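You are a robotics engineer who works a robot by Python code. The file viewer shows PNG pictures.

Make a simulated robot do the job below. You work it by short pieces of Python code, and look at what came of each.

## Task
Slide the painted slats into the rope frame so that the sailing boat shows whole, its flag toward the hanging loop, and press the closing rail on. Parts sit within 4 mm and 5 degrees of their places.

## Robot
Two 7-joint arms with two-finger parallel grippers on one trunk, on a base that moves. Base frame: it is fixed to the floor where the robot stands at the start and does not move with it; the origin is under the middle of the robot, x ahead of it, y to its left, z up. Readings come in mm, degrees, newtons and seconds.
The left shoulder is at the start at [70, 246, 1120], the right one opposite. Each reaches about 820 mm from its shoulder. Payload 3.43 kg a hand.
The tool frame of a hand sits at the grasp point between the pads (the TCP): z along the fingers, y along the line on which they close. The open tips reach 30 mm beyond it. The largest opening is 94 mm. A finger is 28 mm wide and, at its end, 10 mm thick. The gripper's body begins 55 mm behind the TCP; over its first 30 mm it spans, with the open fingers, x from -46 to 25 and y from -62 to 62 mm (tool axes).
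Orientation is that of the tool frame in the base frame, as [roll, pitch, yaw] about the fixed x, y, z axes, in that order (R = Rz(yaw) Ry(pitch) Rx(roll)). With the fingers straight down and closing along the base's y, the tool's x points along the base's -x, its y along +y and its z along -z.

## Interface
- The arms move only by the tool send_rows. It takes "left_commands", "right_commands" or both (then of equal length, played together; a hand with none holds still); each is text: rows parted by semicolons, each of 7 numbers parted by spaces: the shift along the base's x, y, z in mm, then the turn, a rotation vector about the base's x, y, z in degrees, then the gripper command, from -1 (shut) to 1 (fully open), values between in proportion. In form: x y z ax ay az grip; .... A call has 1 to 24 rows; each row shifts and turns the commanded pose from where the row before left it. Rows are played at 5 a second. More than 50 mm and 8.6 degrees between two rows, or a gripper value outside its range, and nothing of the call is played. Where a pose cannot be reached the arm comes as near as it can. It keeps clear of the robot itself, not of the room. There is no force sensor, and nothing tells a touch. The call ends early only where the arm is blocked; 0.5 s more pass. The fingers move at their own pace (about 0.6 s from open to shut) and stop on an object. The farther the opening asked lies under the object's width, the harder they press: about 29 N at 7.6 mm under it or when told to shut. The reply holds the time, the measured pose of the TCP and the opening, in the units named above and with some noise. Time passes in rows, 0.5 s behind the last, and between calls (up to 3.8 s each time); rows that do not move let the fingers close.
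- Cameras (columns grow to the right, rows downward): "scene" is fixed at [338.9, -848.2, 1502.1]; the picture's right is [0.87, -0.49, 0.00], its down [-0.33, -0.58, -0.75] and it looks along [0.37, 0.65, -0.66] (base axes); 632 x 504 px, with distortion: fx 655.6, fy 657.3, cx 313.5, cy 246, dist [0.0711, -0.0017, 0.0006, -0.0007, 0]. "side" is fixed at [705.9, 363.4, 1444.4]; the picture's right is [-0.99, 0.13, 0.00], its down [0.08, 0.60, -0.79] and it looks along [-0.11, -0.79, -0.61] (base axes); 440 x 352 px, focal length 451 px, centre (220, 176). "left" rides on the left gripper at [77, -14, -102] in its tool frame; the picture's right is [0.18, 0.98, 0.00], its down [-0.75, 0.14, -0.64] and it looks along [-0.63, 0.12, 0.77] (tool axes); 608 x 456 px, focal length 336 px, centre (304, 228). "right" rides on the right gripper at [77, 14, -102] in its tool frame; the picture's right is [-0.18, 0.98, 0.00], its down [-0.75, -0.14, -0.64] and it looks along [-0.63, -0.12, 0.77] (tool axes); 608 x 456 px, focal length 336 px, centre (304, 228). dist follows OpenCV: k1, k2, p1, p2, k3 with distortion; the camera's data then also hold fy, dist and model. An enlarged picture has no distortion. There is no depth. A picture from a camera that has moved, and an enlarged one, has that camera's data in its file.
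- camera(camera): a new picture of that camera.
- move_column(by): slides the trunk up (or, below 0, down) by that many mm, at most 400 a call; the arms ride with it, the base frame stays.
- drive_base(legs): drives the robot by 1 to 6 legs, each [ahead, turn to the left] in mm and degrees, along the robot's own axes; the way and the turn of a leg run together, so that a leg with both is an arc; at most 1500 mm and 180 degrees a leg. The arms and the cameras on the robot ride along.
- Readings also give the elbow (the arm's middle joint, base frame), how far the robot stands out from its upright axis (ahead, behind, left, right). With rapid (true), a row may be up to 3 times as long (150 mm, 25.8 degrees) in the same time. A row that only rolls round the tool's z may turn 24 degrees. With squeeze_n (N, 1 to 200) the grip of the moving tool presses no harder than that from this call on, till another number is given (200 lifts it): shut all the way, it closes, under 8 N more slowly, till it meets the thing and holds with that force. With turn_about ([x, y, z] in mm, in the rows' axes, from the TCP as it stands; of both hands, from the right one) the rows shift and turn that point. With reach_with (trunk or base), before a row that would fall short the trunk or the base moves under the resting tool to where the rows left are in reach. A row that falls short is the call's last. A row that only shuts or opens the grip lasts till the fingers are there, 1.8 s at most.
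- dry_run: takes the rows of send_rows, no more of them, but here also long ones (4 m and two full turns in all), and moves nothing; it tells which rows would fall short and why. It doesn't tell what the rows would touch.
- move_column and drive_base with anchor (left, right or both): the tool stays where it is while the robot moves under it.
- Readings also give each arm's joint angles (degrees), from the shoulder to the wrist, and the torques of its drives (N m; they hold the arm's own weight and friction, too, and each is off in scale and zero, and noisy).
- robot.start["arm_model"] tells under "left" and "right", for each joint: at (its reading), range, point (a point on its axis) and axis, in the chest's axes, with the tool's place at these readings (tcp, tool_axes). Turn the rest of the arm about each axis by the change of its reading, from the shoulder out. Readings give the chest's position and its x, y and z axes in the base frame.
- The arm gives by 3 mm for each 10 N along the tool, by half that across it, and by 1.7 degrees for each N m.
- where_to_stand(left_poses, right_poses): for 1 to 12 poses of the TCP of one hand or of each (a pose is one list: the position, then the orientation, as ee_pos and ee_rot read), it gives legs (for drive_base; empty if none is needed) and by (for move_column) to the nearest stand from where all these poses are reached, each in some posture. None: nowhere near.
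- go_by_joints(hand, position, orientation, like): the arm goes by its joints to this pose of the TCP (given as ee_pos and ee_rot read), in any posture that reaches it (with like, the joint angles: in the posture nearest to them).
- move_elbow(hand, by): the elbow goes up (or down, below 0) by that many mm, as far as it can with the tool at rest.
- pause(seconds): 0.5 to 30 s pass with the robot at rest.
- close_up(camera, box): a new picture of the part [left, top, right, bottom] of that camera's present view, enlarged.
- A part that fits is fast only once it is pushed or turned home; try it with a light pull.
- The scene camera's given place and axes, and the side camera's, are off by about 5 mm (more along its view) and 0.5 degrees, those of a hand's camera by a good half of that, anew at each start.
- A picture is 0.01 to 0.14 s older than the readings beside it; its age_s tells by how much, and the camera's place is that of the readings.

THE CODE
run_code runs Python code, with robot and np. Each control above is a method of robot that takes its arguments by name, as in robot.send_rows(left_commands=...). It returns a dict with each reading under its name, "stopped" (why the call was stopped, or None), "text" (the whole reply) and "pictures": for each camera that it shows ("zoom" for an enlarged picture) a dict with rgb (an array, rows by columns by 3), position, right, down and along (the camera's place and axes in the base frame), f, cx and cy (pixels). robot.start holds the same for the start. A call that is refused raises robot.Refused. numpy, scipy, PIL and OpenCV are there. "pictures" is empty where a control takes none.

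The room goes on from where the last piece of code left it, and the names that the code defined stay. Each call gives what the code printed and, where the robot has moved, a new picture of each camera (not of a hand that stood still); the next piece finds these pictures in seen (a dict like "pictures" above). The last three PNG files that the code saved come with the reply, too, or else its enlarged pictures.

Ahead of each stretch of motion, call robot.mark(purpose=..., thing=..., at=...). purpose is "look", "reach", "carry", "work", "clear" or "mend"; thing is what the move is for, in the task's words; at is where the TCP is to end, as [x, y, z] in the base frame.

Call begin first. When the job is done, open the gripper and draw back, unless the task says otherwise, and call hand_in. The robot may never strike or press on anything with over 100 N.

Request:
begin()

```text
The code runs in /workdir/runs/start0.
time_s: 0.0
left_ee_pos: [422.8, -41.2, 1067.3]
left_ee_rot: [-180.0, 0.0, -180.0]
left_grip_width: 94.0
left_joint angles: [127.7, 10.7, 73.1, 92.7, 97.2, 97.7, -136.2]
left_joint torques: [12.75, 3.35, 8.26, -5.69, 0.18, -0.13, 0.25]
left_elbow: [305.7, 270.2, 1291.7]
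right_ee_pos: [361.9, -440.9, 1114.1]
right_ee_rot: [-180.0, 0.1, 180.0]
right_grip_width: 94.3
right_joint angles: [169.6, -12.1, -43.3, 112.8, 40.4, -81.2, -25.5]
right_joint torques: [9.46, -3.8, -3.24, -7.42, 0.03, 0.16, 0.01]
right_elbow: [142.2, -203.4, 1397.6]
trunk travel left (down, up): [-700.0, 140.0]
robot x, y, heading: [0.0, -1.1, 0.0]
stands out: [482.0, 272.0, 336.0, 503.0]
chest position: [-0.6, 1.1, 1119.5]
chest axes: [[1.0, 0.0, -0.0001], [0.0, 1.0, 0.0001], [0.0001, -0.0001, 1.0]]
at 0 s; pictures: scene, right, left, side
```

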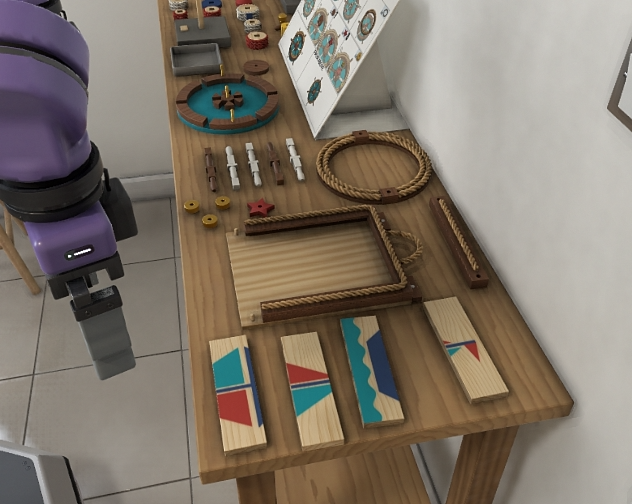

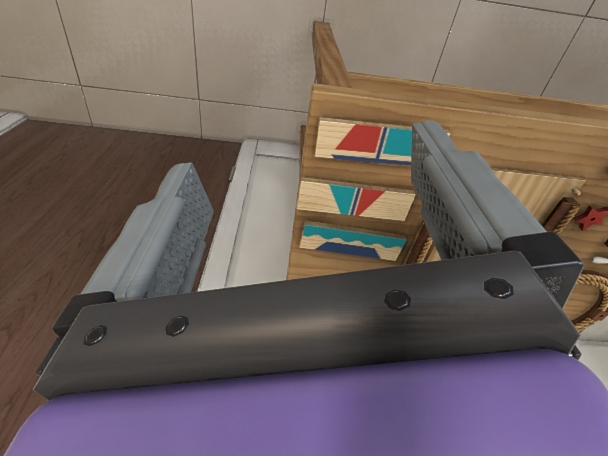

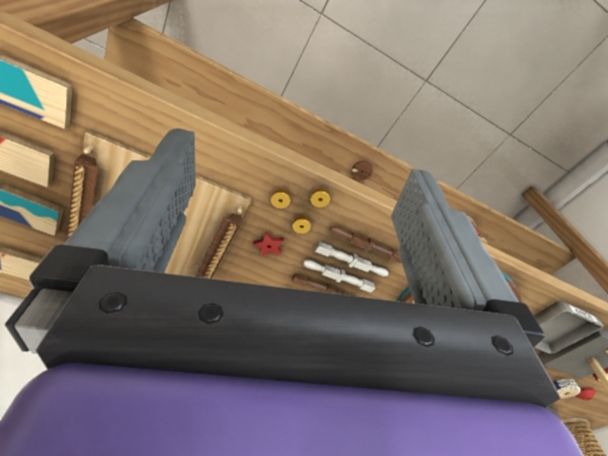

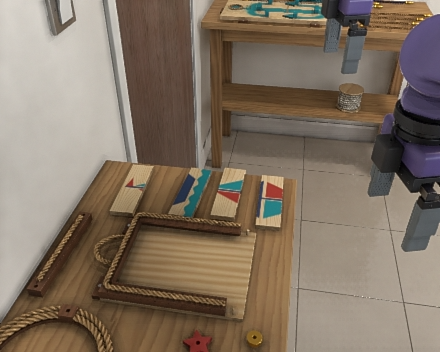

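```python
import os, pickle
from PIL import Image
print(robot.start.keys())
for k,v in robot.start['pictures'].items():
    print(k,{a:(b if a!='rgb' else b.shape) for a,b in v.items()})
print(robot.start['arm_model'])
Z={}
def cu(name,cam,box,show=True):
    r=robot.close_up(camera=cam,box=box)
    p=r['pictures']['zoom']
    Z[name]=p
    if show: Image.fromarray(p['rgb']).save(name+'.png')
    print(name,{a:(b if a!='rgb' else b.shape) for a,b in p.items()})
    return p
cu('s_frame','scene',[210,170,450,350])
cu('s_slats','scene',[190,280,520,480])
cu('d_frame','side',[70,150,300,330])
```

```text
dict_keys(['stopped', 'text', 'time_s', 'left_ee_pos', 'left_ee_rot', 'left_grip_width', 'left_joint angles', 'left_joint torques', 'left_elbow', 'right_ee_pos', 'right_ee_rot', 'right_grip_width', 'right_joint angles', 'right_joint torques', 'right_elbow', 'trunk travel left (down, up)', 'robot x, y, heading', 'stands out', 'chest position', 'chest axes', 'pictures', 'arm_model'])
scene {'position': array([ 338.9, -848.2, 1502.1]), 'right': array([ 0.871 , -0.4913,  0.    ]), 'down': array([-0.3266, -0.5791, -0.747 ]), 'along': array([ 0.367 ,  0.6506, -0.6648]), 'f': 655.6, 'cx': 313.5, 'cy': 246.0, 'fy': 657.3, 'dist': array([ 0.0711, -0.0017,  0.0006, -0.0007,  0.    ]), 'model': 'radial', 'age_s': 0.04, 'rgb': (504, 632, 3)}
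right {'position': array([ 284.6, -427.2, 1214.4]), 'right': array([0.1847, 0.9828, 0.0013]), 'down': array([ 0.7538, -0.1424,  0.6415]), 'along': array([ 0.6306, -0.1175, -0.7671]), 'f': 336.2, 'cx': 304.0, 'cy': 228.0, 'age_s': 0.041, 'rgb': (456, 608, 3)}
left {'position': array([ 344.6,  -56.2, 1171.3]), 'right': array([-1.860e-01,  9.825e-01,  2.000e-04]), 'down': array([0.7528, 0.1424, 0.6427]), 'along': array([ 0.6315,  0.1197, -0.7661]), 'f': 336.2, 'cx': 304.0, 'cy': 228.0, 'age_s': 0.049, 'rgb': (456, 608, 3)}
side {'position': array([ 705.9,  363.4, 1444.4]), 'right': array([-0.991 ,  0.1342,  0.    ]), 'down': array([ 0.0818,  0.604 , -0.7928]), 'along': array([-0.1064, -0.7856, -0.6095]), 'f': 450.7, 'cx': 220.0, 'cy': 176.0, 'age_s': 0.031, 'rgb': (352, 440, 3)}
{'left': {'at': [127.74, 10.7, 73.09, 92.71, 97.19, 97.67, -136.22], 'range': [[-66.0, 170.0], [-23.0, 147.0], [-147.0, 147.0], [2.0, 144.0], [-164.0, 164.0], [-164.0, 164.0], [-172.0, 172.0]], 'point': [[69.9, 177.2, 0.1], [69.9, 246.4, 0.1], [137.3, 262.5, 52.3], [304.3, 272.3, 170.6], [357.8, 175.0, 172.3], [421.8, -40.6, 138.3], [421.9, -40.6, 83.3]], 'axis': [[0.0, -1.0, 0.0001], [-0.6122, 0.0001, 0.7907], [-0.7769, -0.1857, -0.6016], [0.5431, 0.2856, -0.7896], [-0.2814, 0.9479, 0.1493], [0.5977, 0.6263, 0.5005], [-0.0011, 0.0004, 1.0]], 'slides': [False, False, False, False, False, False, False], 'tcp': [422.1, -40.7, -51.7], 'tool_axes': [[-1.0, -0.0014, -0.0011], [-0.0014, 1.0, -0.0004], [0.0011, -0.0004, -1.0]]}, 'right': {'at': [169.6, -12.1, -43.26, 112.83, 40.36, -81.21, -25.48], 'range': [[-66.0, 170.0], [-23.0, 147.0], [-147.0, 147.0], [2.0, 144.0], [-164.0, 164.0], [-164.0, 164.0], [-172.0, 172.0]], 'point': [[69.9, -176.9, 0.1], [69.9, -246.2, 0.1], [85.2, -227.9, 83.6], [142.9, -205.3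, 278.9], [222.2, -282.1, 266.3], [362.2, -441.1, 183.5], [362.3, -441.1, 128.5]], 'axis': [[0.0, -1.0, 0.0001], [0.9836, 0.0, -0.1804], [0.1764, 0.2096, 0.9617], [0.6466, 0.712, -0.2738], [0.6156, -0.699, -0.3639], [-0.3714, -0.782, -0.5006], [0.0012, 0.0, -1.0]], 'slides': [False, False, False, False, False, False, False], 'tcp': [362.4, -441.1, -6.5], 'tool_axes': [[-1.0, -0.0006, -0.0012], [-0.0006, 1.0, 0.0], [0.0012, 0.0, -1.0]]}}
s_frame {'position': array([ 338.9, -848.2, 1502.1]), 'right': array([ 0.871 , -0.4913,  0.    ]), 'down': array([-0.3266, -0.5791, -0.747 ]), 'along': array([ 0.367 ,  0.6506, -0.6648]), 'f': 1730.7, 'cx': 272.4, 'cy': 215.4, 'age_s': 0.04, 'rgb': (504, 632, 3)}
s_slats {'position': array([ 338.9, -848.2, 1502.1]), 'right': array([ 0.871 , -0.4913,  0.    ]), 'down': array([-0.3266, -0.5791, -0.747 ]), 'along': array([ 0.367 ,  0.6506, -0.6648]), 'f': 1262.2, 'cx': 236.9, 'cy': 13.1, 'age_s': 0.04, 'rgb': (504, 632, 3)}
d_frame {'position': array([ 705.9,  363.4, 1444.4]), 'right': array([-0.991 ,  0.1342,  0.    ]), 'down': array([ 0.0818,  0.604 , -0.7928]), 'along': array([-0.1064, -0.7856, -0.6095]), 'f': 862.2, 'cx': 287.0, 'cy': 53.6, 'age_s': 0.031, 'rgb': (352, 440, 3)}
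at 0 s; pictures: s_frame.png, s_slats.png, d_frame.png
```

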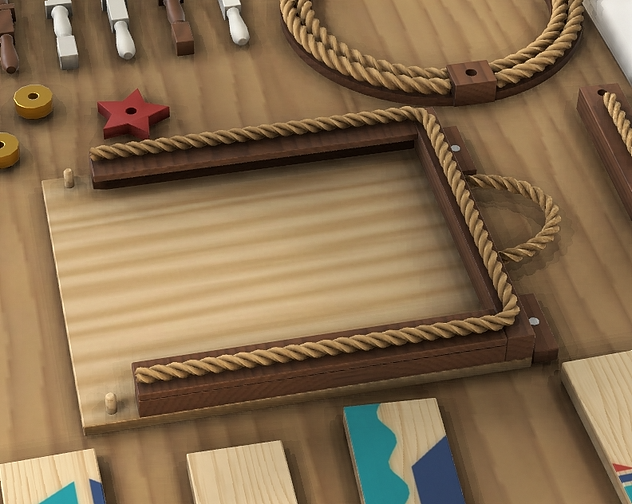

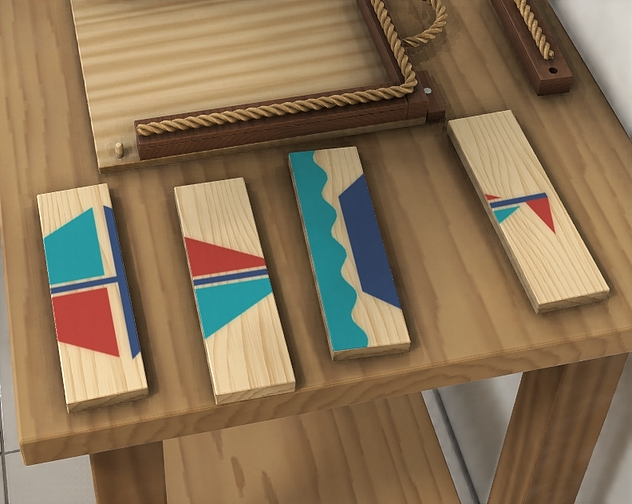

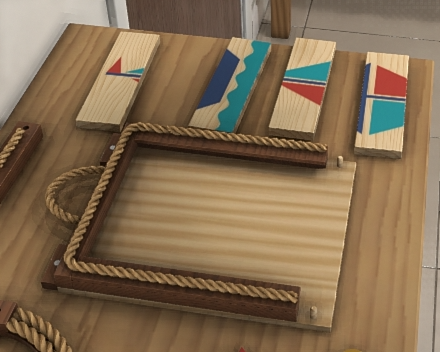

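```python
cu('s_mouth1','scene',[215,205,295,269])
cu('s_mouth2','scene',[225,275,305,339])
cu('s_rail','scene',[400,185,535,293])
```

```text
s_mouth1 {'position': array([ 338.9, -848.2, 1502.1]), 'right': array([ 0.871 , -0.4913,  0.    ]), 'down': array([-0.3266, -0.5791, -0.747 ]), 'along': array([ 0.367 ,  0.6506, -0.6648]), 'f': 5185.1, 'cx': 777.8, 'cy': 322.9, 'age_s': 0.04, 'rgb': (504, 632, 3)}
s_mouth2 {'position': array([ 338.9, -848.2, 1502.1]), 'right': array([ 0.871 , -0.4913,  0.    ]), 'down': array([-0.3266, -0.5791, -0.747 ]), 'along': array([ 0.367 ,  0.6506, -0.6648]), 'f': 5190.4, 'cx': 699.0, 'cy': -228.8, 'age_s': 0.04, 'rgb': (504, 632, 3)}
s_rail {'position': array([ 338.9, -848.2, 1502.1]), 'right': array([ 0.871 , -0.4913,  0.    ]), 'down': array([-0.3266, -0.5791, -0.747 ]), 'along': array([ 0.367 ,  0.6506, -0.6648]), 'f': 3072.9, 'cx': -401.8, 'cy': 284.8, 'age_s': 0.04, 'rgb': (504, 632, 3)}
at 0 s; pictures: s_mouth1.png, s_mouth2.png, s_rail.png
```

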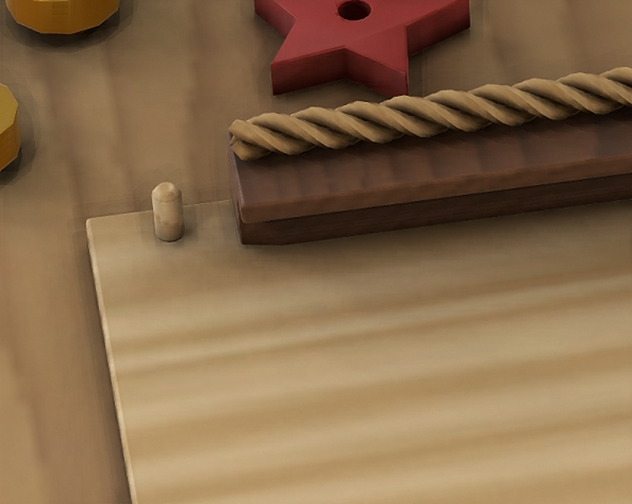

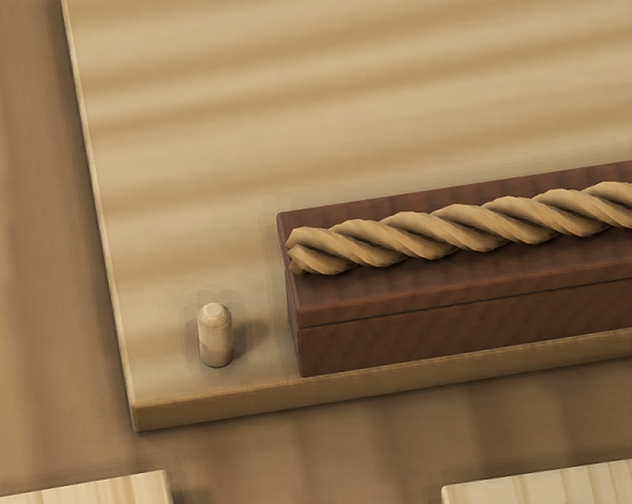

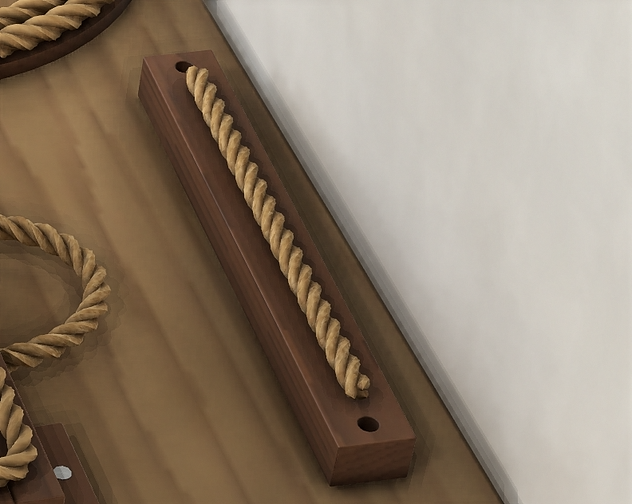

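```python
cu('d_mouth1','side',[200,275,270,331])
cu('d_mouth2','side',[210,200,280,256])
cu('d_rail','side',[10,205,130,301])
```

```text
d_mouth1 {'position': array([ 705.9,  363.4, 1444.4]), 'right': array([-0.991 ,  0.1342,  0.    ]), 'down': array([ 0.0818,  0.604 , -0.7928]), 'along': array([-0.1064, -0.7856, -0.6095]), 'f': 2833.1, 'cx': 125.7, 'cy': -622.3, 'age_s': 0.031, 'rgb': (352, 440, 3)}
d_mouth2 {'position': array([ 705.9,  363.4, 1444.4]), 'right': array([-0.991 ,  0.1342,  0.    ]), 'down': array([ 0.0818,  0.604 , -0.7928]), 'along': array([-0.1064, -0.7856, -0.6095]), 'f': 2833.1, 'cx': 62.9, 'cy': -150.9, 'age_s': 0.031, 'rgb': (352, 440, 3)}
d_rail {'position': array([ 705.9,  363.4, 1444.4]), 'right': array([-0.991 ,  0.1342,  0.    ]), 'down': array([ 0.0818,  0.604 , -0.7928]), 'along': array([-0.1064, -0.7856, -0.6095]), 'f': 1652.6, 'cx': 770.0, 'cy': -106.3, 'age_s': 0.031, 'rgb': (352, 440, 3)}
at 0 s; pictures: d_mouth1.png, d_mouth2.png, d_rail.png
```

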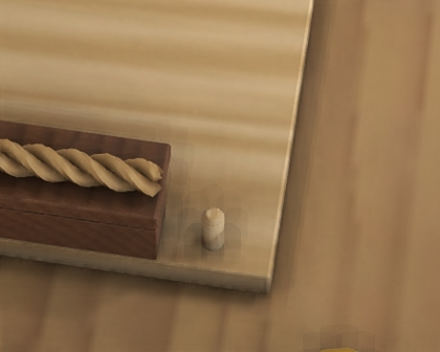

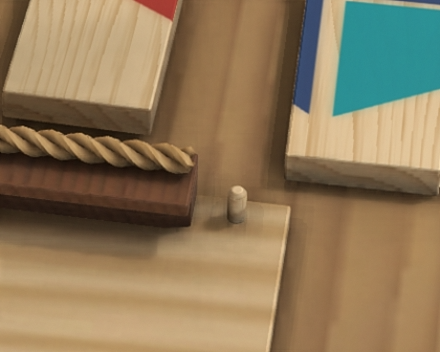

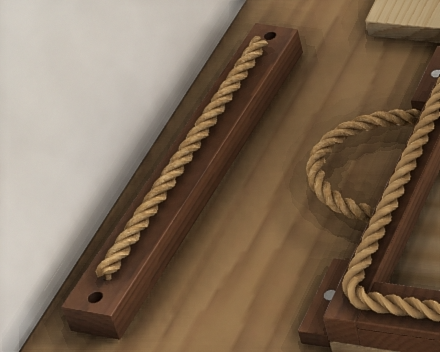

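```python
import cv2
np.set_printoptions(precision=1,suppress=True,linewidth=150)
def ray(p,u,v):
    if 'dist' in p:
        K=np.array([[p['f'],0,p['cx']],[0,p.get('fy',p['f']),p['cy']],[0,0,1]])
        x,y=cv2.undistortPoints(np.array([[[u,v]]],float),K,np.array(p['dist'],float))[0,0]
    else:
        x=(u-p['cx'])/p['f'];y=(v-p['cy'])/p['f']
    d=x*np.array(p['right'])+y*np.array(p['down'])+np.array(p['along'])
    return np.array(p['position'],float),d/np.linalg.norm(d)
def tri(*obs):
    A=np.zeros((3,3));b=np.zeros(3);rs=[]
    for p,u,v in obs:
        if isinstance(p,str):p=Z[p]
        o,d=ray(p,u,v);M=np.eye(3)-np.outer(d,d);A+=M;b+=M@o;rs.append((o,d,M))
    X=np.linalg.solve(A,b)
    return X,np.array([np.linalg.norm(M@(X-o)) for o,d,M in rs])
def onz(p,u,v,z):
    if isinstance(p,str):p=Z[p]
    o,d=ray(p,u,v);return o+d*(z-o[2])/d[2]
def proj(p,X):
    if isinstance(p,str):p=Z[p]
    X=np.atleast_2d(X)-np.array(p['position'])
    x=X@np.array(p['right']);y=X@np.array(p['down']);z=X@np.array(p['along'])
    x=x/z;y=y/z
    if 'dist' in p:
        k1,k2,p1,p2,k3=p['dist'];r2=x*x+y*y;s=1+k1*r2+k2*r2*r2+k3*r2**3
        x,y=x*s+2*p1*x*y+p2*(r2+2*x*x),y*s+p1*(r2+2*y*y)+2*p2*x*y
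    return np.stack([x*p['f']+p['cx'],y*p.get('fy',p['f'])+p['cy']],1)
pts={
'peg1top':[('s_mouth1',167,188),('d_mouth1',213,213)],
'peg2top':[('s_mouth2',213,310),('d_mouth2',238,189)],
'c1':[('s_mouth1',87,219),('d_mouth1',271,279)],
'c2':[('s_mouth2',133,406),('d_mouth2',291,205)],
'rail1 inner top':[('s_mouth1',241,209),('d_mouth1',170,144)],
'rail2 inner top':[('s_mouth2',277,212),('d_mouth2',193,204)],
'hole far':[('s_rail',184,67),('d_rail',95.5,297.5)],
'hole near':[('s_rail',368,424),('d_rail',270,36)],
}
for k,o in pts.items(): print(k,*tri(*o))
```

```text
peg1top [624.7 -83.7 820.7] [2.4 2.4]
peg2top [ 568.  -262.5  819.5] [2.2 2.2]
c1 [611.4 -70.5 808.1] [2.5 2.5]
c2 [ 550.  -265.5  807.1] [2.3 2.3]
rail1 inner top [ 633.  -102.9  825.8] [2.1 2.1]
rail2 inner top [ 585.1 -252.   825.8] [3.1 3.1]
hole far [ 957.5 -179.7  817.2] [3.1 3.1]
hole near [ 894.8 -356.6  816.4] [3.2 3.2]
at 0 s; pictures: none, as the robot has not moved
```

```python
cu('r_slats','right',[285,105,445,285])
cu('l_a','left',[0,50,200,290])
cu('l_b','left',[150,160,310,290])
```

```text
r_slats {'position': array([ 284.6, -427.2, 1214.4]), 'right': array([0.2, 1. , 0. ]), 'down': array([ 0.8, -0.1,  0.6]), 'along': array([ 0.6, -0.1, -0.8]), 'f': 851.6, 'cx': 149.5, 'cy': 311.6, 'age_s': 0.041, 'rgb': (456, 608, 3)}
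l_a {'position': array([ 344.6,  -56.2, 1171.3]), 'right': array([-0.2,  1. ,  0. ]), 'down': array([0.8, 0.1, 0.6]), 'along': array([ 0.6,  0.1, -0.8]), 'f': 638.7, 'cx': 577.6, 'cy': 338.2, 'age_s': 0.049, 'rgb': (456, 608, 3)}
l_b {'position': array([ 344.6,  -56.2, 1171.3]), 'right': array([-0.2,  1. ,  0. ]), 'down': array([0.8, 0.1, 0.6]), 'along': array([ 0.6,  0.1, -0.8]), 'f': 1179.1, 'cx': 563.6, 'cy': 238.5, 'age_s': 0.049, 'rgb': (456, 608, 3)}
at 0 s; pictures: r_slats.png, l_a.png, l_b.png
```

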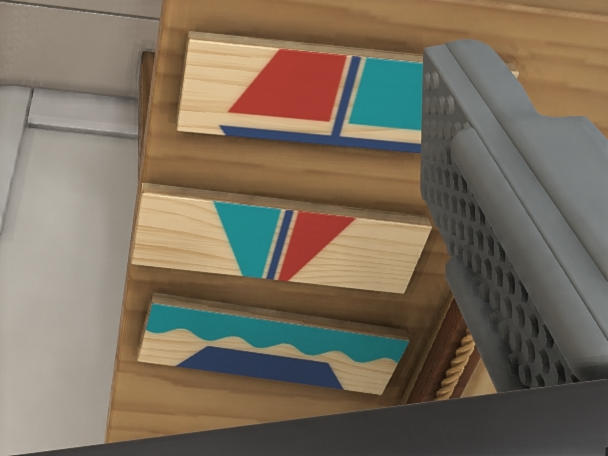

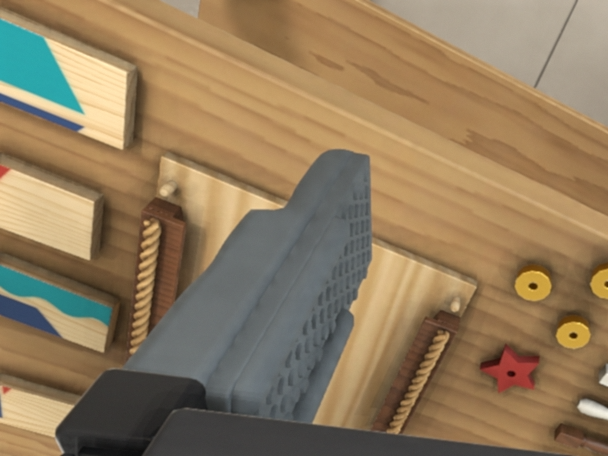

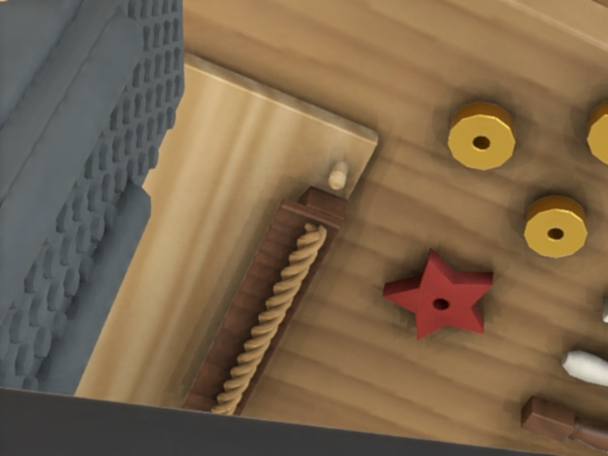

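```python
cu('s_AB','scene',[195,325,360,457])
cu('s_C','scene',[300,308,455,432])
cu('s_D','scene',[400,290,550,410])
```

```text
s_AB {'position': array([ 338.9, -848.2, 1502.1]), 'right': array([ 0.9, -0.5,  0. ]), 'down': array([-0.3, -0.6, -0.7]), 'along': array([ 0.4,  0.7, -0.7]), 'f': 2520.0, 'cx': 453.5, 'cy': -299.9, 'age_s': 0.04, 'rgb': (504, 632, 3)}
s_C {'position': array([ 338.9, -848.2, 1502.1]), 'right': array([ 0.9, -0.5,  0. ]), 'down': array([-0.3, -0.6, -0.7]), 'along': array([ 0.4,  0.7, -0.7]), 'f': 2681.9, 'cx': 55.0, 'cy': -251.0, 'age_s': 0.04, 'rgb': (504, 632, 3)}
s_D {'position': array([ 338.9, -848.2, 1502.1]), 'right': array([ 0.9, -0.5,  0. ]), 'down': array([-0.3, -0.6, -0.7]), 'along': array([ 0.4,  0.7, -0.7]), 'f': 2773.4, 'cx': -362.1, 'cy': -183.8, 'age_s': 0.04, 'rgb': (504, 632, 3)}
at 0 s; pictures: s_AB.png, s_C.png, s_D.png
```

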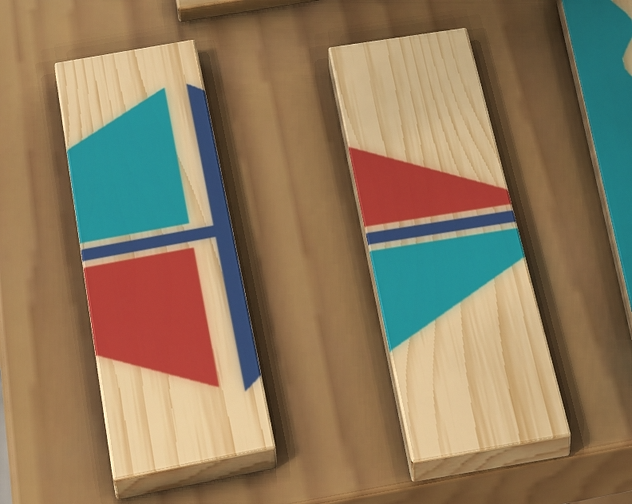

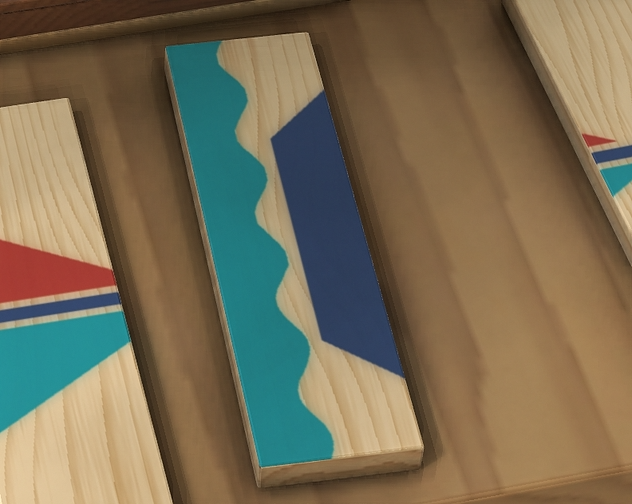

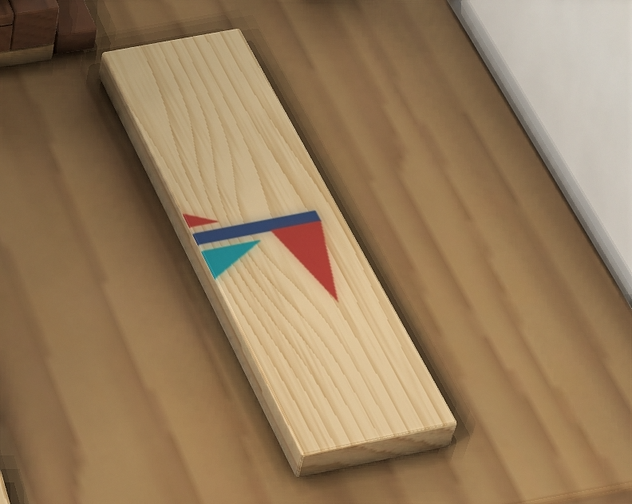

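```python
cu('d_AB','side',[203,162,293,234])
cu('d_CD','side',[103,155,213,243])
cu('d_top','side',[70,200,200,304])
```

```text
d_AB {'position': array([ 705.9,  363.4, 1444.4]), 'right': array([-1. ,  0.1,  0. ]), 'down': array([ 0.1,  0.6, -0.8]), 'along': array([-0.1, -0.8, -0.6]), 'f': 2203.5, 'cx': 83.1, 'cy': 68.4, 'age_s': 0.031, 'rgb': (352, 440, 3)}
d_CD {'position': array([ 705.9,  363.4, 1444.4]), 'right': array([-1. ,  0.1,  0. ]), 'down': array([ 0.1,  0.6, -0.8]), 'along': array([-0.1, -0.8, -0.6]), 'f': 1802.9, 'cx': 468.0, 'cy': 84.0, 'age_s': 0.031, 'rgb': (352, 440, 3)}
d_top {'position': array([ 705.9,  363.4, 1444.4]), 'right': array([-1. ,  0.1,  0. ]), 'down': array([ 0.1,  0.6, -0.8]), 'along': array([-0.1, -0.8, -0.6]), 'f': 1525.5, 'cx': 507.7, 'cy': -81.2, 'age_s': 0.031, 'rgb': (352, 440, 3)}
at 0 s; pictures: d_AB.png, d_CD.png, d_top.png
```

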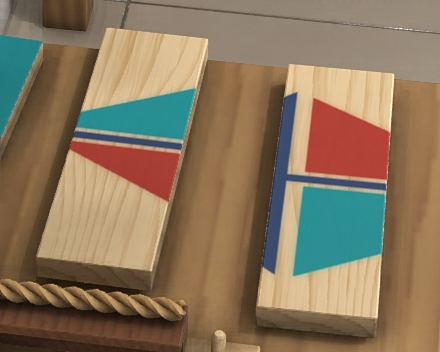

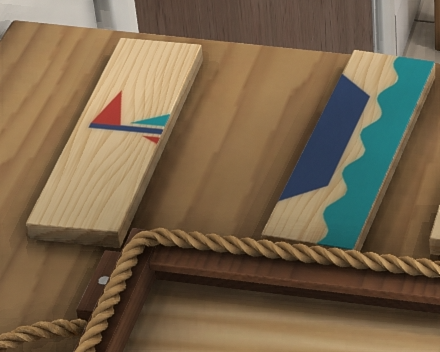

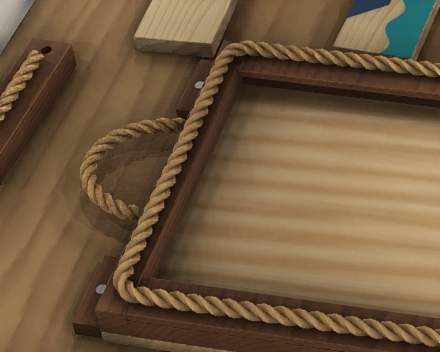

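```python
from scipy.optimize import least_squares
from scipy.spatial.transform import Rotation as Rot
pts.update({
'A1':[('s_AB',55,63),('d_AB',378,316),('l_a',128,70)],
'A2':[('s_AB',193,40),('d_AB',257,308),('l_a',123,149)],
'A3':[('s_AB',276,448),('d_AB',289,65),('r_slats',178,131)],
'A4':[('s_AB',114,481),('d_AB',394,72),('r_slats',188,39)],
'B1':[('s_AB',329,48),('d_AB',152,269),('r_slats',432,227),('l_a',95,202)],
'B2':[('s_AB',466,28),('d_AB',37,257),('r_slats',405,293),('l_a',90,259)],
'B3':[('s_AB',571,434),('d_AB',107,28),('r_slats',132,263)],
'B4':[('s_AB',412,462),('d_AB',208,38),('r_slats',141,193)],
'C1':[('s_C',165,46),('r_slats',409,341),('l_a',113,308)],
'C2':[('s_C',308,32),('d_CD',262,234),('r_slats',381,394),('l_a',104,352)],
'C3':[('s_C',423,448),('d_CD',354,50),('r_slats',138,361)],
'C4':[('s_C',260,467),('d_CD',435,61),('r_slats',151,303)],
'D1':[('s_D',102,52),('d_CD',118,232)],
'D2':[('s_D',239,29),('d_CD',26,223)],
'D3':[('s_D',456,424),('d_CD',121,38)],
'D4':[('s_D',303,455),('d_CD',202,44)],
'Ared':[('s_AB',219,387),('d_AB',314,98),('r_slats',228,112)],
'Ateal':[('s_AB',165,87),('d_AB',293,277),('l_a',85,114)],
'flagtip':[('s_D',338,303),('d_CD',121,90)],
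})
pts['c1'].append(('l_b',378,141)); pts['peg1top'].append(('l_b',337,181)); pts['peg2top'].append(('l_a',165,192)); pts['c2'].append(('l_a',161,158))
pts['rail1 inner top'].append(('l_b',281,206))
pts['star']=[('s_mouth1',353,9),('l_b',441,304)]
cams={'s':0,'d':1,'l':2,'r':3}
def adj(p,c):
    R=Rot.from_rotvec(np.radians(c[3:])).as_matrix();q=dict(p)
    q['position']=np.array(p['position'])+c[:3]
    for k in('right','down','along'):q[k]=R@np.array(p[k])
    return q
names=list(pts)
X0=np.array([tri(*pts[k])[0] for k in names])
def res(x):
    C=x[:24].reshape(4,6);X=x[24:].reshape(-1,3);r=[]
    for k,P in zip(names,X):
        for n,u,v in pts[k]:
            q=adj(Z[n],C[cams[n[0]]]);d=np.linalg.norm(P-q['position'])
            r+=list((proj(q,P)[0]-[u,v])*d/q['f']/0.6)
    for i in range(4):
        s=(4,0.4) if i<2 else (2,0.3)
        r+=list(C[i,:3]/s[0])+list(C[i,3:]/s[1])
    zs=[X[names.index(a+b),2] for a in 'ABCD' for b in '1234']
    r+=list((np.array(zs)-np.mean(zs))/0.3)
    r+=[(X[names.index('c1'),2]-X[names.index('c2'),2])/.3,(X[names.index('peg1top'),2]-X[names.index('peg2top'),2])/.3]
    return np.array(r)
sol=least_squares(res,np.r_[np.zeros(24),X0.ravel()],loss='soft_l1')
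CC=sol.x[:24].reshape(4,6);PX=dict(zip(names,sol.x[24:].reshape(-1,3)))
print(np.round(CC,2).tolist(),np.sqrt(np.mean(sol.fun**2)))
for k in names:print(k,PX[k])
for a in 'ABCD':
    P=[PX[a+b] for b in '1234'];c=np.mean(P,0);L=(P[0]-P[3]+P[1]-P[2])/2;W=(P[1]-P[0]+P[2]-P[3])/2
    print(a,c,np.linalg.norm(L),np.linalg.norm(W),np.degrees(np.arctan2(L[1],L[0]))-90)
```

```text
[[-0.06, -0.92, -2.86, -0.14, -0.03, 0.1], [1.48, -2.4, -1.15, -0.21, -0.07, 0.05], [-0.69, 1.01, 0.35, 0.02, -0.05, -0.12], [0.32, -0.16, 0.53, 0.05, -0.23, 0.12]] 0.47681559966802173
peg1top [624.6 -89.4 818.3]
peg2top [ 568.3 -267.8  818.3]
c1 [611.4 -76.3 806.4]
c2 [ 550.6 -271.4  806.5]
rail1 inner top [ 633.4 -108.6  824.4]
rail2 inner top [ 585.5 -257.5  825. ]
hole far [ 957.7 -183.6  816.4]
hole near [ 895.1 -360.5  816.3]
A1 [ 500.  -276.3  810. ]
A2 [ 548.  -290.4  809.9]
A3 [ 500.8 -451.2  809.9]
A4 [ 452.6 -438.1  810. ]
B1 [ 588.2 -317.3  810. ]
B2 [ 634.9 -332.8  810. ]
B3 [ 582.1 -492.   809.9]
B4 [ 534.9 -477.   810. ]
C1 [ 675.7 -329.2  810. ]
C2 [ 721.8 -347.5  809.9]
C3 [ 660.5 -503.7  809.9]
C4 [ 614.1 -486.   810. ]
D1 [ 796.4 -359.6  810. ]
D2 [ 844.3 -373.5  809.9]
D3 [ 797.9 -535.   809.9]
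D4 [ 750.2 -521.6  810. ]
Ared [ 494.6 -423.8  810.3]
Ateal [ 529.6 -305.8  810.6]
flagtip [ 796.8 -482.4  810.1]
star [688.5 -43.2 808.7]
A [ 500.3 -364.   809.9] 168.13309842115132 49.92919637589892 -16.35186261357103
B [ 585.  -404.8  810. ] 168.02846574614233 49.35672856428447 -18.398838504034757
C [ 668.  -416.6  810. ] 168.11152867571707 49.59626471832199 -21.4411789802555
D [ 797.2 -447.4  810. ] 168.24360576416962 49.756197960363146 -15.983589586427584
at 0 s; pictures: none, as the robot has not moved
```

```python
ZA={k:adj(p,CC[cams[k[0]]]) for k,p in Z.items()}
O=(PX['peg1top']+PX['peg2top'])/2;O[2]=0
V=PX['peg1top']-PX['peg2top'];V[2]=0;V/=np.linalg.norm(V);U=np.array([V[1],-V[0],0])
print(O,np.degrees(np.arctan2(U[1],U[0])))
def loc(X): X=np.array(X)-O;return np.array([X@U,X@V,X[2]])
def glo(u,v,z): return O+u*U+v*V+np.array([0,0,z])
for k in names:print(k,loc(PX[k]))
def show(n,u,v,z):print(n,u,v,loc(onz(ZA[n],u,v,z)))
def vert(n,a,b,z):
    # a on plane z, b vertically above/below
    P=onz(ZA[n],*a,z);o,d=ray(ZA[n],*b);t=((P-o)[:2]@d[:2])/(d[:2]@d[:2]);print(n,loc(P),'->',(o+t*d)[2])
vert('s_mouth2',(133,406),(136,431),806.4)
vert('s_mouth2',(300,376),(298,328),806.4)
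vert('s_mouth2',(300,376),(297,311),806.4)
vert('s_AB',(114,481),(117,499),810)
vert('s_AB',(412,462),(414,481),810)
vert('s_D',(303,455),(302,476),810)
vert('s_rail',(337,447),(331,486),816.3)
vert('d_rail',(63,307),(71,330),816.3)
vert('d_mouth1',(156,259),(155,228),806.4)
vert('d_mouth1',(156,259),(155,218),806.4)
for a in [(337,447),(417,437),(213,50),(144,57)]:show('s_rail',*a,816.3)
for a in [(63,307),(113,317),(301,30),(257,23)]:show('d_rail',*a,816.3)
show('s_mouth1',242,244,806.4);show('s_mouth1',275,244,806.4);show('s_mouth1',630,200,806.4)
show('d_mouth2',190,226,806.4);show('d_mouth2',160,226,806.4);show('d_mouth2',2,208,806.4)
show('s_frame',417,134,824.7);show('s_frame',497,312,824.7);show('d_top',236,62,824.7);show('d_top',141,278,824.7)
show('s_frame',531,366,800);show('s_frame',557,361,800)
```

```text
[ 596.5 -178.6    0. ] -17.52811694223042
peg1top [  0.   93.5 818.3]
peg2top [  0.  -93.5 818.3]
c1 [-16.5 102.  806.4]
c2 [ -15.7 -102.3  806.5]
rail1 inner top [ 14.1  77.9 824.4]
rail2 inner top [ 13.3 -78.5 825. ]
hole far [345.9 104.  816.4]
hole near [339.5 -83.5 816.3]
A1 [ -62.5 -122.2  810. ]
A2 [ -12.6 -121.2  809.9]
A3 [  -9.1 -288.8  809.9]
A4 [ -59.  -290.8  810. ]
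B1 [  33.9 -134.7  810. ]
B2 [  83.1 -135.5  810. ]
B3 [  80.7 -303.1  809.9]
B4 [  31.2 -303.1  810. ]
C1 [ 120.9 -119.7  810. ]
C2 [ 170.4 -123.4  809.9]
C3 [ 158.9 -290.7  809.9]
C4 [ 109.4 -287.8  810. ]
D1 [ 245.1 -112.3  810. ]
D2 [ 295.1 -111.2  809.9]
D3 [ 299.4 -279.1  809.9]
D4 [ 249.9 -280.7  810. ]
Ared [ -23.3 -264.5  810.3]
Ateal [ -25.5 -141.4  810.6]
flagtip [ 282.5 -229.4  810.1]
star [ 47.  156.8 808.7]
s_mouth2 [ -16.  -102.2  806.4] -> 799.7257834702796
s_mouth2 [  13.8 -101.3  806.4] -> 818.9828296459892
s_mouth2 [  13.8 -101.3  806.4] -> 823.3907552531778
s_AB [ -59.2 -290.7  810. ] -> 799.7299529429033
s_AB [  31.  -302.8  810. ] -> 799.1709337385973
s_D [ 250.2 -280.5  810. ] -> 800.104580469987
s_rail [326.  -91.2 816.3] -> 799.0815123831641
d_rail [358.5 111.7 816.3] -> 799.6003598949508
d_mouth1 [ 13.9 101.5 806.4] -> 819.7104443657163
d_mouth1 [ 13.9 101.5 806.4] -> 823.9444096282223
s_rail 337 447 [326.  -91.2 816.3]
s_rail 417 437 [352.5 -92.1 816.3]
s_rail 213 50 [359.7 111.5 816.3]
s_rail 144 57 [333.6 112.6 816.3]
d_rail 63 307 [358.5 111.7 816.3]
d_rail 113 317 [332.5 113.2 816.3]
d_rail 301 30 [324.4 -91.2 816.3]
d_rail 257 23 [351.3 -92.5 816.3]
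s_mouth1 242 244 [ 13.9  87.7 806.4]
s_mouth1 275 244 [ 20.4  86.3 806.4]
s_mouth1 630 200 [ 93.9  85.3 806.4]
d_mouth2 190 226 [ 14.2 -87.5 806.4]
d_mouth2 160 226 [ 23.5 -85.9 806.4]
d_mouth2 2 208 [ 74.2 -85.3 806.4]
s_frame 417 134 [214.6  77.6 824.7]
s_frame 497 312 [216.6 -81.4 824.7]
d_top 236 62 [218.5 -84.3 824.7]
d_top 141 278 [216.   79.6 824.7]
s_frame 531 366 [ 231.9 -102.4  800. ]
s_frame 557 361 [ 247.2 -101.7  800. ]
at 0 s; pictures: none, as the robot has not moved
```

```python
cu('s_far1','scene',[345,195,425,259])
cu('s_far2','scene',[365,260,445,324])
cu('l_slot','left',[60,135,115,195])
```

```text
s_far1 {'position': array([ 338.9, -848.2, 1502.1]), 'right': array([ 0.9, -0.5,  0. ]), 'down': array([-0.3, -0.6, -0.7]), 'along': array([ 0.4,  0.7, -0.7]), 'f': 5178.6, 'cx': -248.0, 'cy': 401.6, 'age_s': 0.04, 'rgb': (504, 632, 3)}
s_far2 {'position': array([ 338.9, -848.2, 1502.1]), 'right': array([ 0.9, -0.5,  0. ]), 'down': array([-0.3, -0.6, -0.7]), 'along': array([ 0.4,  0.7, -0.7]), 'f': 5185.1, 'cx': -406.1, 'cy': -109.9, 'age_s': 0.04, 'rgb': (504, 632, 3)}
l_slot {'position': array([ 344.6,  -56.2, 1171.3]), 'right': array([-0.2,  1. ,  0. ]), 'down': array([0.8, 0.1, 0.6]), 'along': array([ 0.6,  0.1, -0.8]), 'f': 2554.8, 'cx': 1949.4, 'cy': 706.8, 'age_s': 0.049, 'rgb': (456, 608, 3)}
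at 0 s; pictures: s_far1.png, s_far2.png, l_slot.png
```

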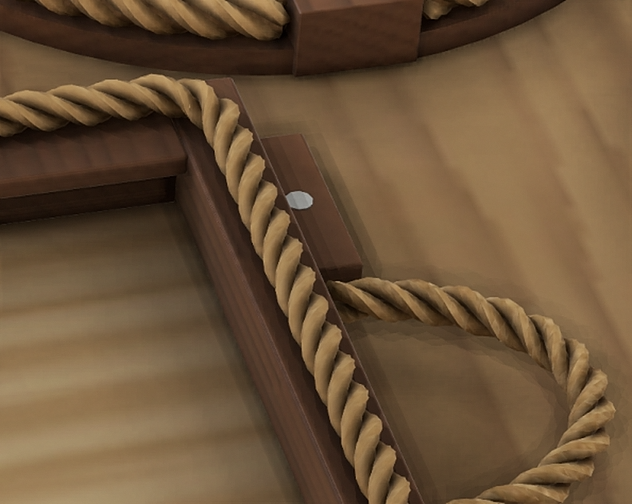

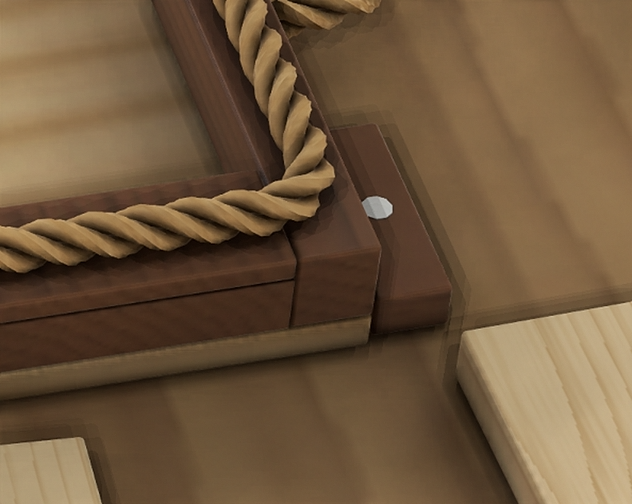

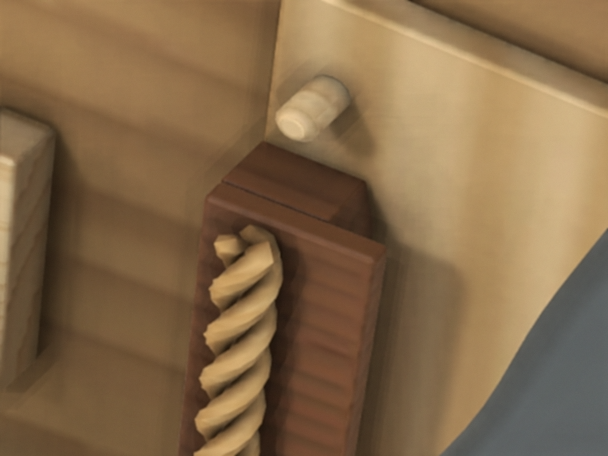

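```python
S0=robot.start['pictures']
sc=adj(S0['scene'],CC[0]);sd=adj(S0['side'],CC[1])
for a in [(200,473),(573,403),(174,150),(410,130)]:print('scene',a,loc(onz(sc,*a,800)))
for a in [(297,178),(107,160),(288,350),(0,300)]:print('side',a,loc(onz(sd,*a,800)))
print('robot',loc([0,0,0]),'shoulder',loc([70,-246,1120]))
cu('s_under','scene',[380,400,510,504])
cu('s_base','scene',[0,400,130,504])
cu('d_wall','side',[0,0,230,184])
```

```text
scene (200, 473) [ -89.3 -305.7  800. ]
scene (573, 403) [ 375.2 -304.3  800. ]
scene (174, 150) [-86.4 370.2 800. ]
scene (410, 130) [375.9 348.  800. ]
side (297, 178) [ -89.9 -304.8  800. ]
side (107, 160) [ 374.9 -298.9  800. ]
side (288, 350) [-92.7 141.2 800. ]
side (0, 300) [403.4 130.9 800. ]
robot [-622.6   -9.3    0. ] shoulder [-481.7 -222.8 1120. ]
s_under {'position': array([ 338.9, -848.2, 1502.1]), 'right': array([ 0.9, -0.5,  0. ]), 'down': array([-0.3, -0.6, -0.7]), 'along': array([ 0.4,  0.7, -0.7]), 'f': 3216.3, 'cx': -322.8, 'cy': -744.6, 'age_s': 0.04, 'rgb': (504, 632, 3)}
s_base {'position': array([ 338.9, -848.2, 1502.1]), 'right': array([ 0.9, -0.5,  0. ]), 'down': array([-0.3, -0.6, -0.7]), 'along': array([ 0.4,  0.7, -0.7]), 'f': 3225.4, 'cx': 1515.3, 'cy': -740.3, 'age_s': 0.04, 'rgb': (504, 632, 3)}
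d_wall {'position': array([ 705.9,  363.4, 1444.4]), 'right': array([-1. ,  0.1,  0. ]), 'down': array([ 0.1,  0.6, -0.8]), 'along': array([-0.1, -0.8, -0.6]), 'f': 862.2, 'cx': 420.9, 'cy': 336.7, 'age_s': 0.031, 'rgb': (352, 440, 3)}
at 0 s; pictures: s_under.png, s_base.png, d_wall.png
```

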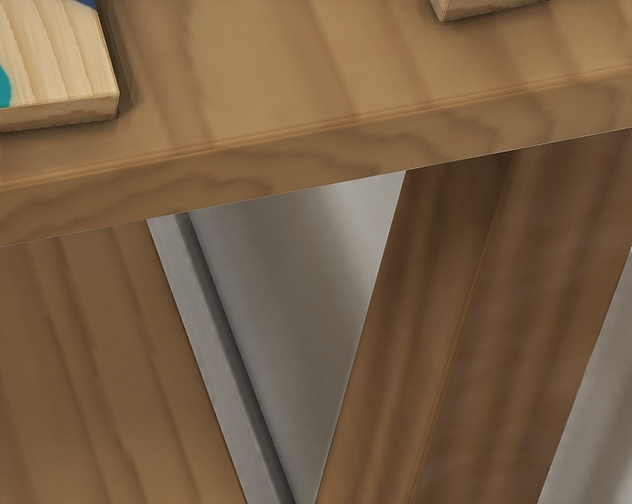

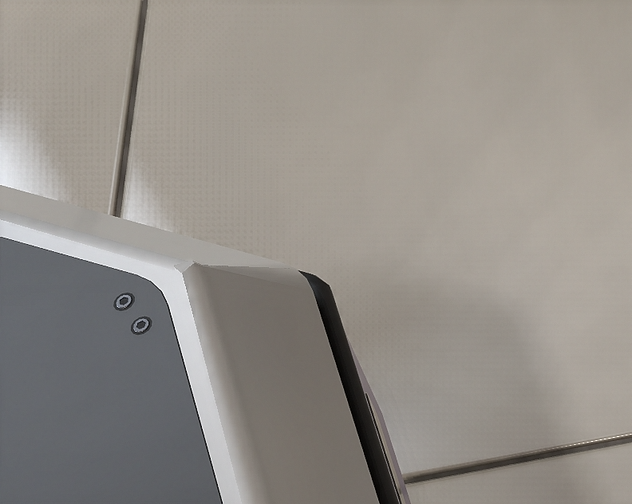

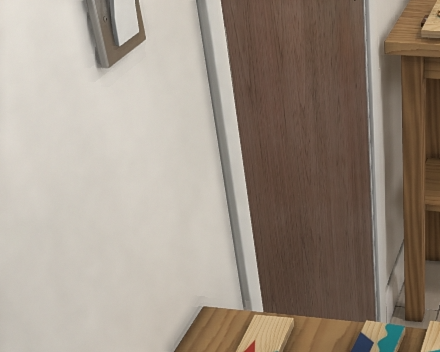

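```python
cu('s_pic','scene',[532,50,632,130])
cu('d_pic','side',[30,0,100,56])
```

```text
s_pic {'position': array([ 338.9, -848.2, 1502.1]), 'right': array([ 0.9, -0.5,  0. ]), 'down': array([-0.3, -0.6, -0.7]), 'along': array([ 0.4,  0.7, -0.7]), 'f': 4171.4, 'cx': -1366.8, 'cy': 1228.4, 'age_s': 0.04, 'rgb': (504, 632, 3)}
d_pic {'position': array([ 705.9,  363.4, 1444.4]), 'right': array([-1. ,  0.1,  0. ]), 'down': array([ 0.1,  0.6, -0.8]), 'along': array([-0.1, -0.8, -0.6]), 'f': 2833.1, 'cx': 1194.3, 'cy': 1106.3, 'age_s': 0.031, 'rgb': (352, 440, 3)}
at 0 s; pictures: s_pic.png, d_pic.png
```

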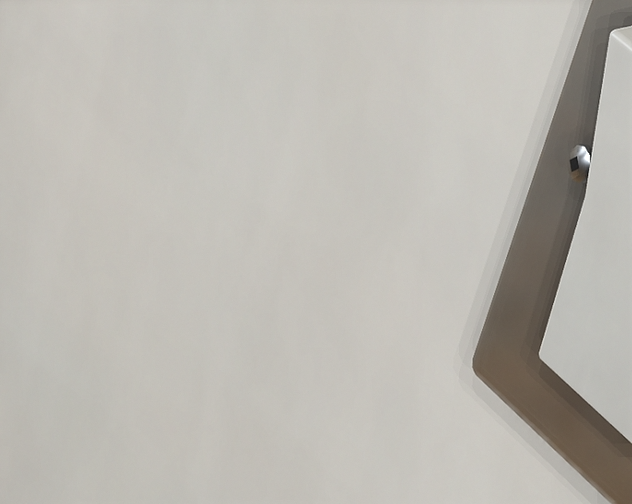

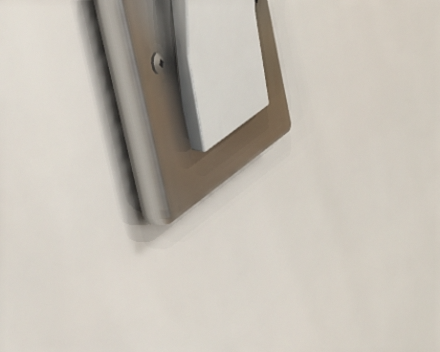

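```python
ZA={k:adj(p,CC[cams[k[0]]]) for k,p in Z.items()}
for a,b in [((578,162),(159,62)),((539,356),(203,152)),((475,372),(170,222))]:
    X,e=tri((ZA['s_pic'],*a),(ZA['d_pic'],*b));print(X,loc(X),e)
for z in (60,80,100,120):print('baseboard',z,loc(onz(ZA['s_under'],190,213,z)),loc(onz(ZA['s_under'],295,500,z)))
for z in (100,150,200,250,300,350):print('base corner',z,onz(ZA['s_base'],315,275,z),onz(ZA['s_base'],400,500,z),onz(ZA['s_base'],0,186,z))
for a in [(200,473),(573,403)]:print(loc(onz(sc,*a,800)))
cu('s_leg','scene',[190,424,290,504])
cu('l_leg','left',[60,0,260,150])
cu('s_board','scene',[270,0,470,160])
```

```text
[ 888.6 -482.8 1193.8] [ 370.2 -202.1 1193.8] [0.4 0.4]
[ 883.5 -490.8 1165.5] [ 367.7 -211.2 1165.5] [0.3 0.3]
[ 893.4 -474.2 1151.4] [ 372.2 -192.4 1151.4] [0.3 0.3]
baseboard 60 [393.   98.1  60. ] [392.6 -56.6  60. ]
baseboard 80 [386.9  86.7  80. ] [386.5 -65.8  80. ]
baseboard 100 [380.8  75.4 100. ] [380.5 -74.9 100. ]
baseboard 120 [374.8  64.1 120. ] [374.4 -84.1 120. ]
base corner 100 [244.7 157.8 100. ] [250.3  24.4 100. ] [121.6 282.5 100. ]
base corner 150 [248.1 121.8 150. ] [253.5  -6.8 150. ] [129.4 242.1 150. ]
base corner 200 [251.5  85.8 200. ] [256.6 -38.  200. ] [137.1 201.6 200. ]
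base corner 250 [254.8  49.8 250. ] [259.8 -69.2 250. ] [144.9 161.2 250. ]
base corner 300 [258.2  13.8 300. ] [ 262.9 -100.5  300. ] [152.6 120.8 300. ]
base corner 350 [261.5 -22.1 350. ] [ 266.1 -131.7  350. ] [160.4  80.3 350. ]
[ -89.3 -305.7  800. ]
[ 375.2 -304.3  800. ]
s_leg {'position': array([ 338.9, -848.2, 1502.1]), 'right': array([ 0.9, -0.5,  0. ]), 'down': array([-0.3, -0.6, -0.7]), 'along': array([ 0.4,  0.7, -0.7]), 'f': 4173.4, 'cx': 779.4, 'cy': -1118.1, 'age_s': 0.04, 'rgb': (504, 632, 3)}
l_leg {'position': array([ 344.6,  -56.2, 1171.3]), 'right': array([-0.2,  1. ,  0. ]), 'down': array([0.8, 0.1, 0.6]), 'along': array([ 0.6,  0.1, -0.8]), 'f': 1021.9, 'cx': 741.8, 'cy': 693.1, 'age_s': 0.049, 'rgb': (456, 608, 3)}
s_board {'position': array([ 338.9, -848.2, 1502.1]), 'right': array([ 0.9, -0.5,  0. ]), 'down': array([-0.3, -0.6, -0.7]), 'along': array([ 0.4,  0.7, -0.7]), 'f': 2079.9, 'cx': 137.6, 'cy': 773.1, 'age_s': 0.04, 'rgb': (504, 632, 3)}
at 0 s; pictures: s_leg.png, l_leg.png, s_board.png
```

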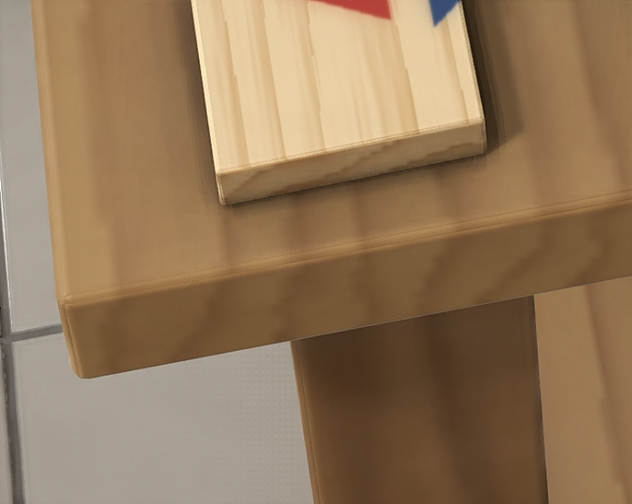

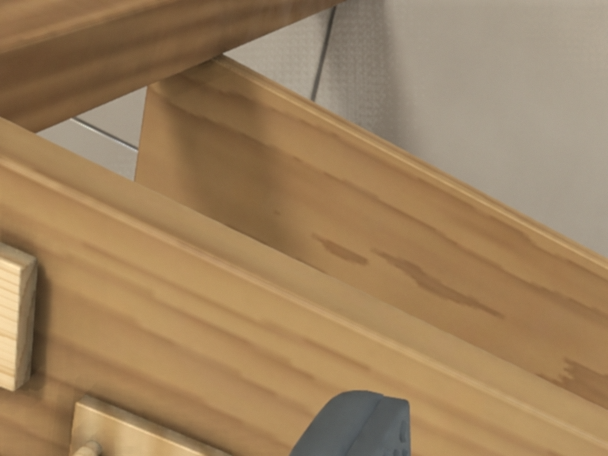

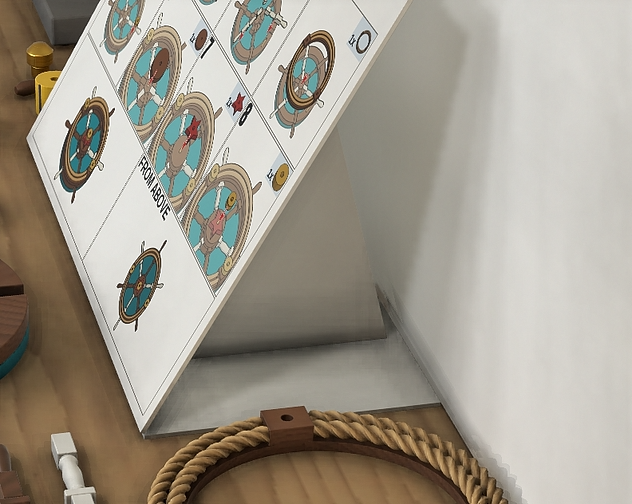

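```python
cu('s_grip','scene',[0,150,200,390])
cu('s_tip','scene',[50,270,170,390])
cu('d_grip','side',[340,90,440,260])
```

```text
s_grip {'position': array([ 338.9, -848.2, 1502.1]), 'right': array([ 0.9, -0.5,  0. ]), 'down': array([-0.3, -0.6, -0.7]), 'along': array([ 0.4,  0.7, -0.7]), 'f': 1388.6, 'cx': 676.9, 'cy': 201.9, 'age_s': 0.04, 'rgb': (504, 632, 3)}
s_tip {'position': array([ 338.9, -848.2, 1502.1]), 'right': array([ 0.9, -0.5,  0. ]), 'down': array([-0.3, -0.6, -0.7]), 'along': array([ 0.4,  0.7, -0.7]), 'f': 2779.0, 'cx': 1169.4, 'cy': -100.0, 'age_s': 0.04, 'rgb': (504, 632, 3)}
d_grip {'position': array([ 705.9,  363.4, 1444.4]), 'right': array([-1. ,  0.1,  0. ]), 'down': array([ 0.1,  0.6, -0.8]), 'along': array([-0.1, -0.8, -0.6]), 'f': 933.2, 'cx': -15.5, 'cy': 178.1, 'age_s': 0.031, 'rgb': (352, 440, 3)}
at 0 s; pictures: s_grip.png, s_tip.png, d_grip.png
```

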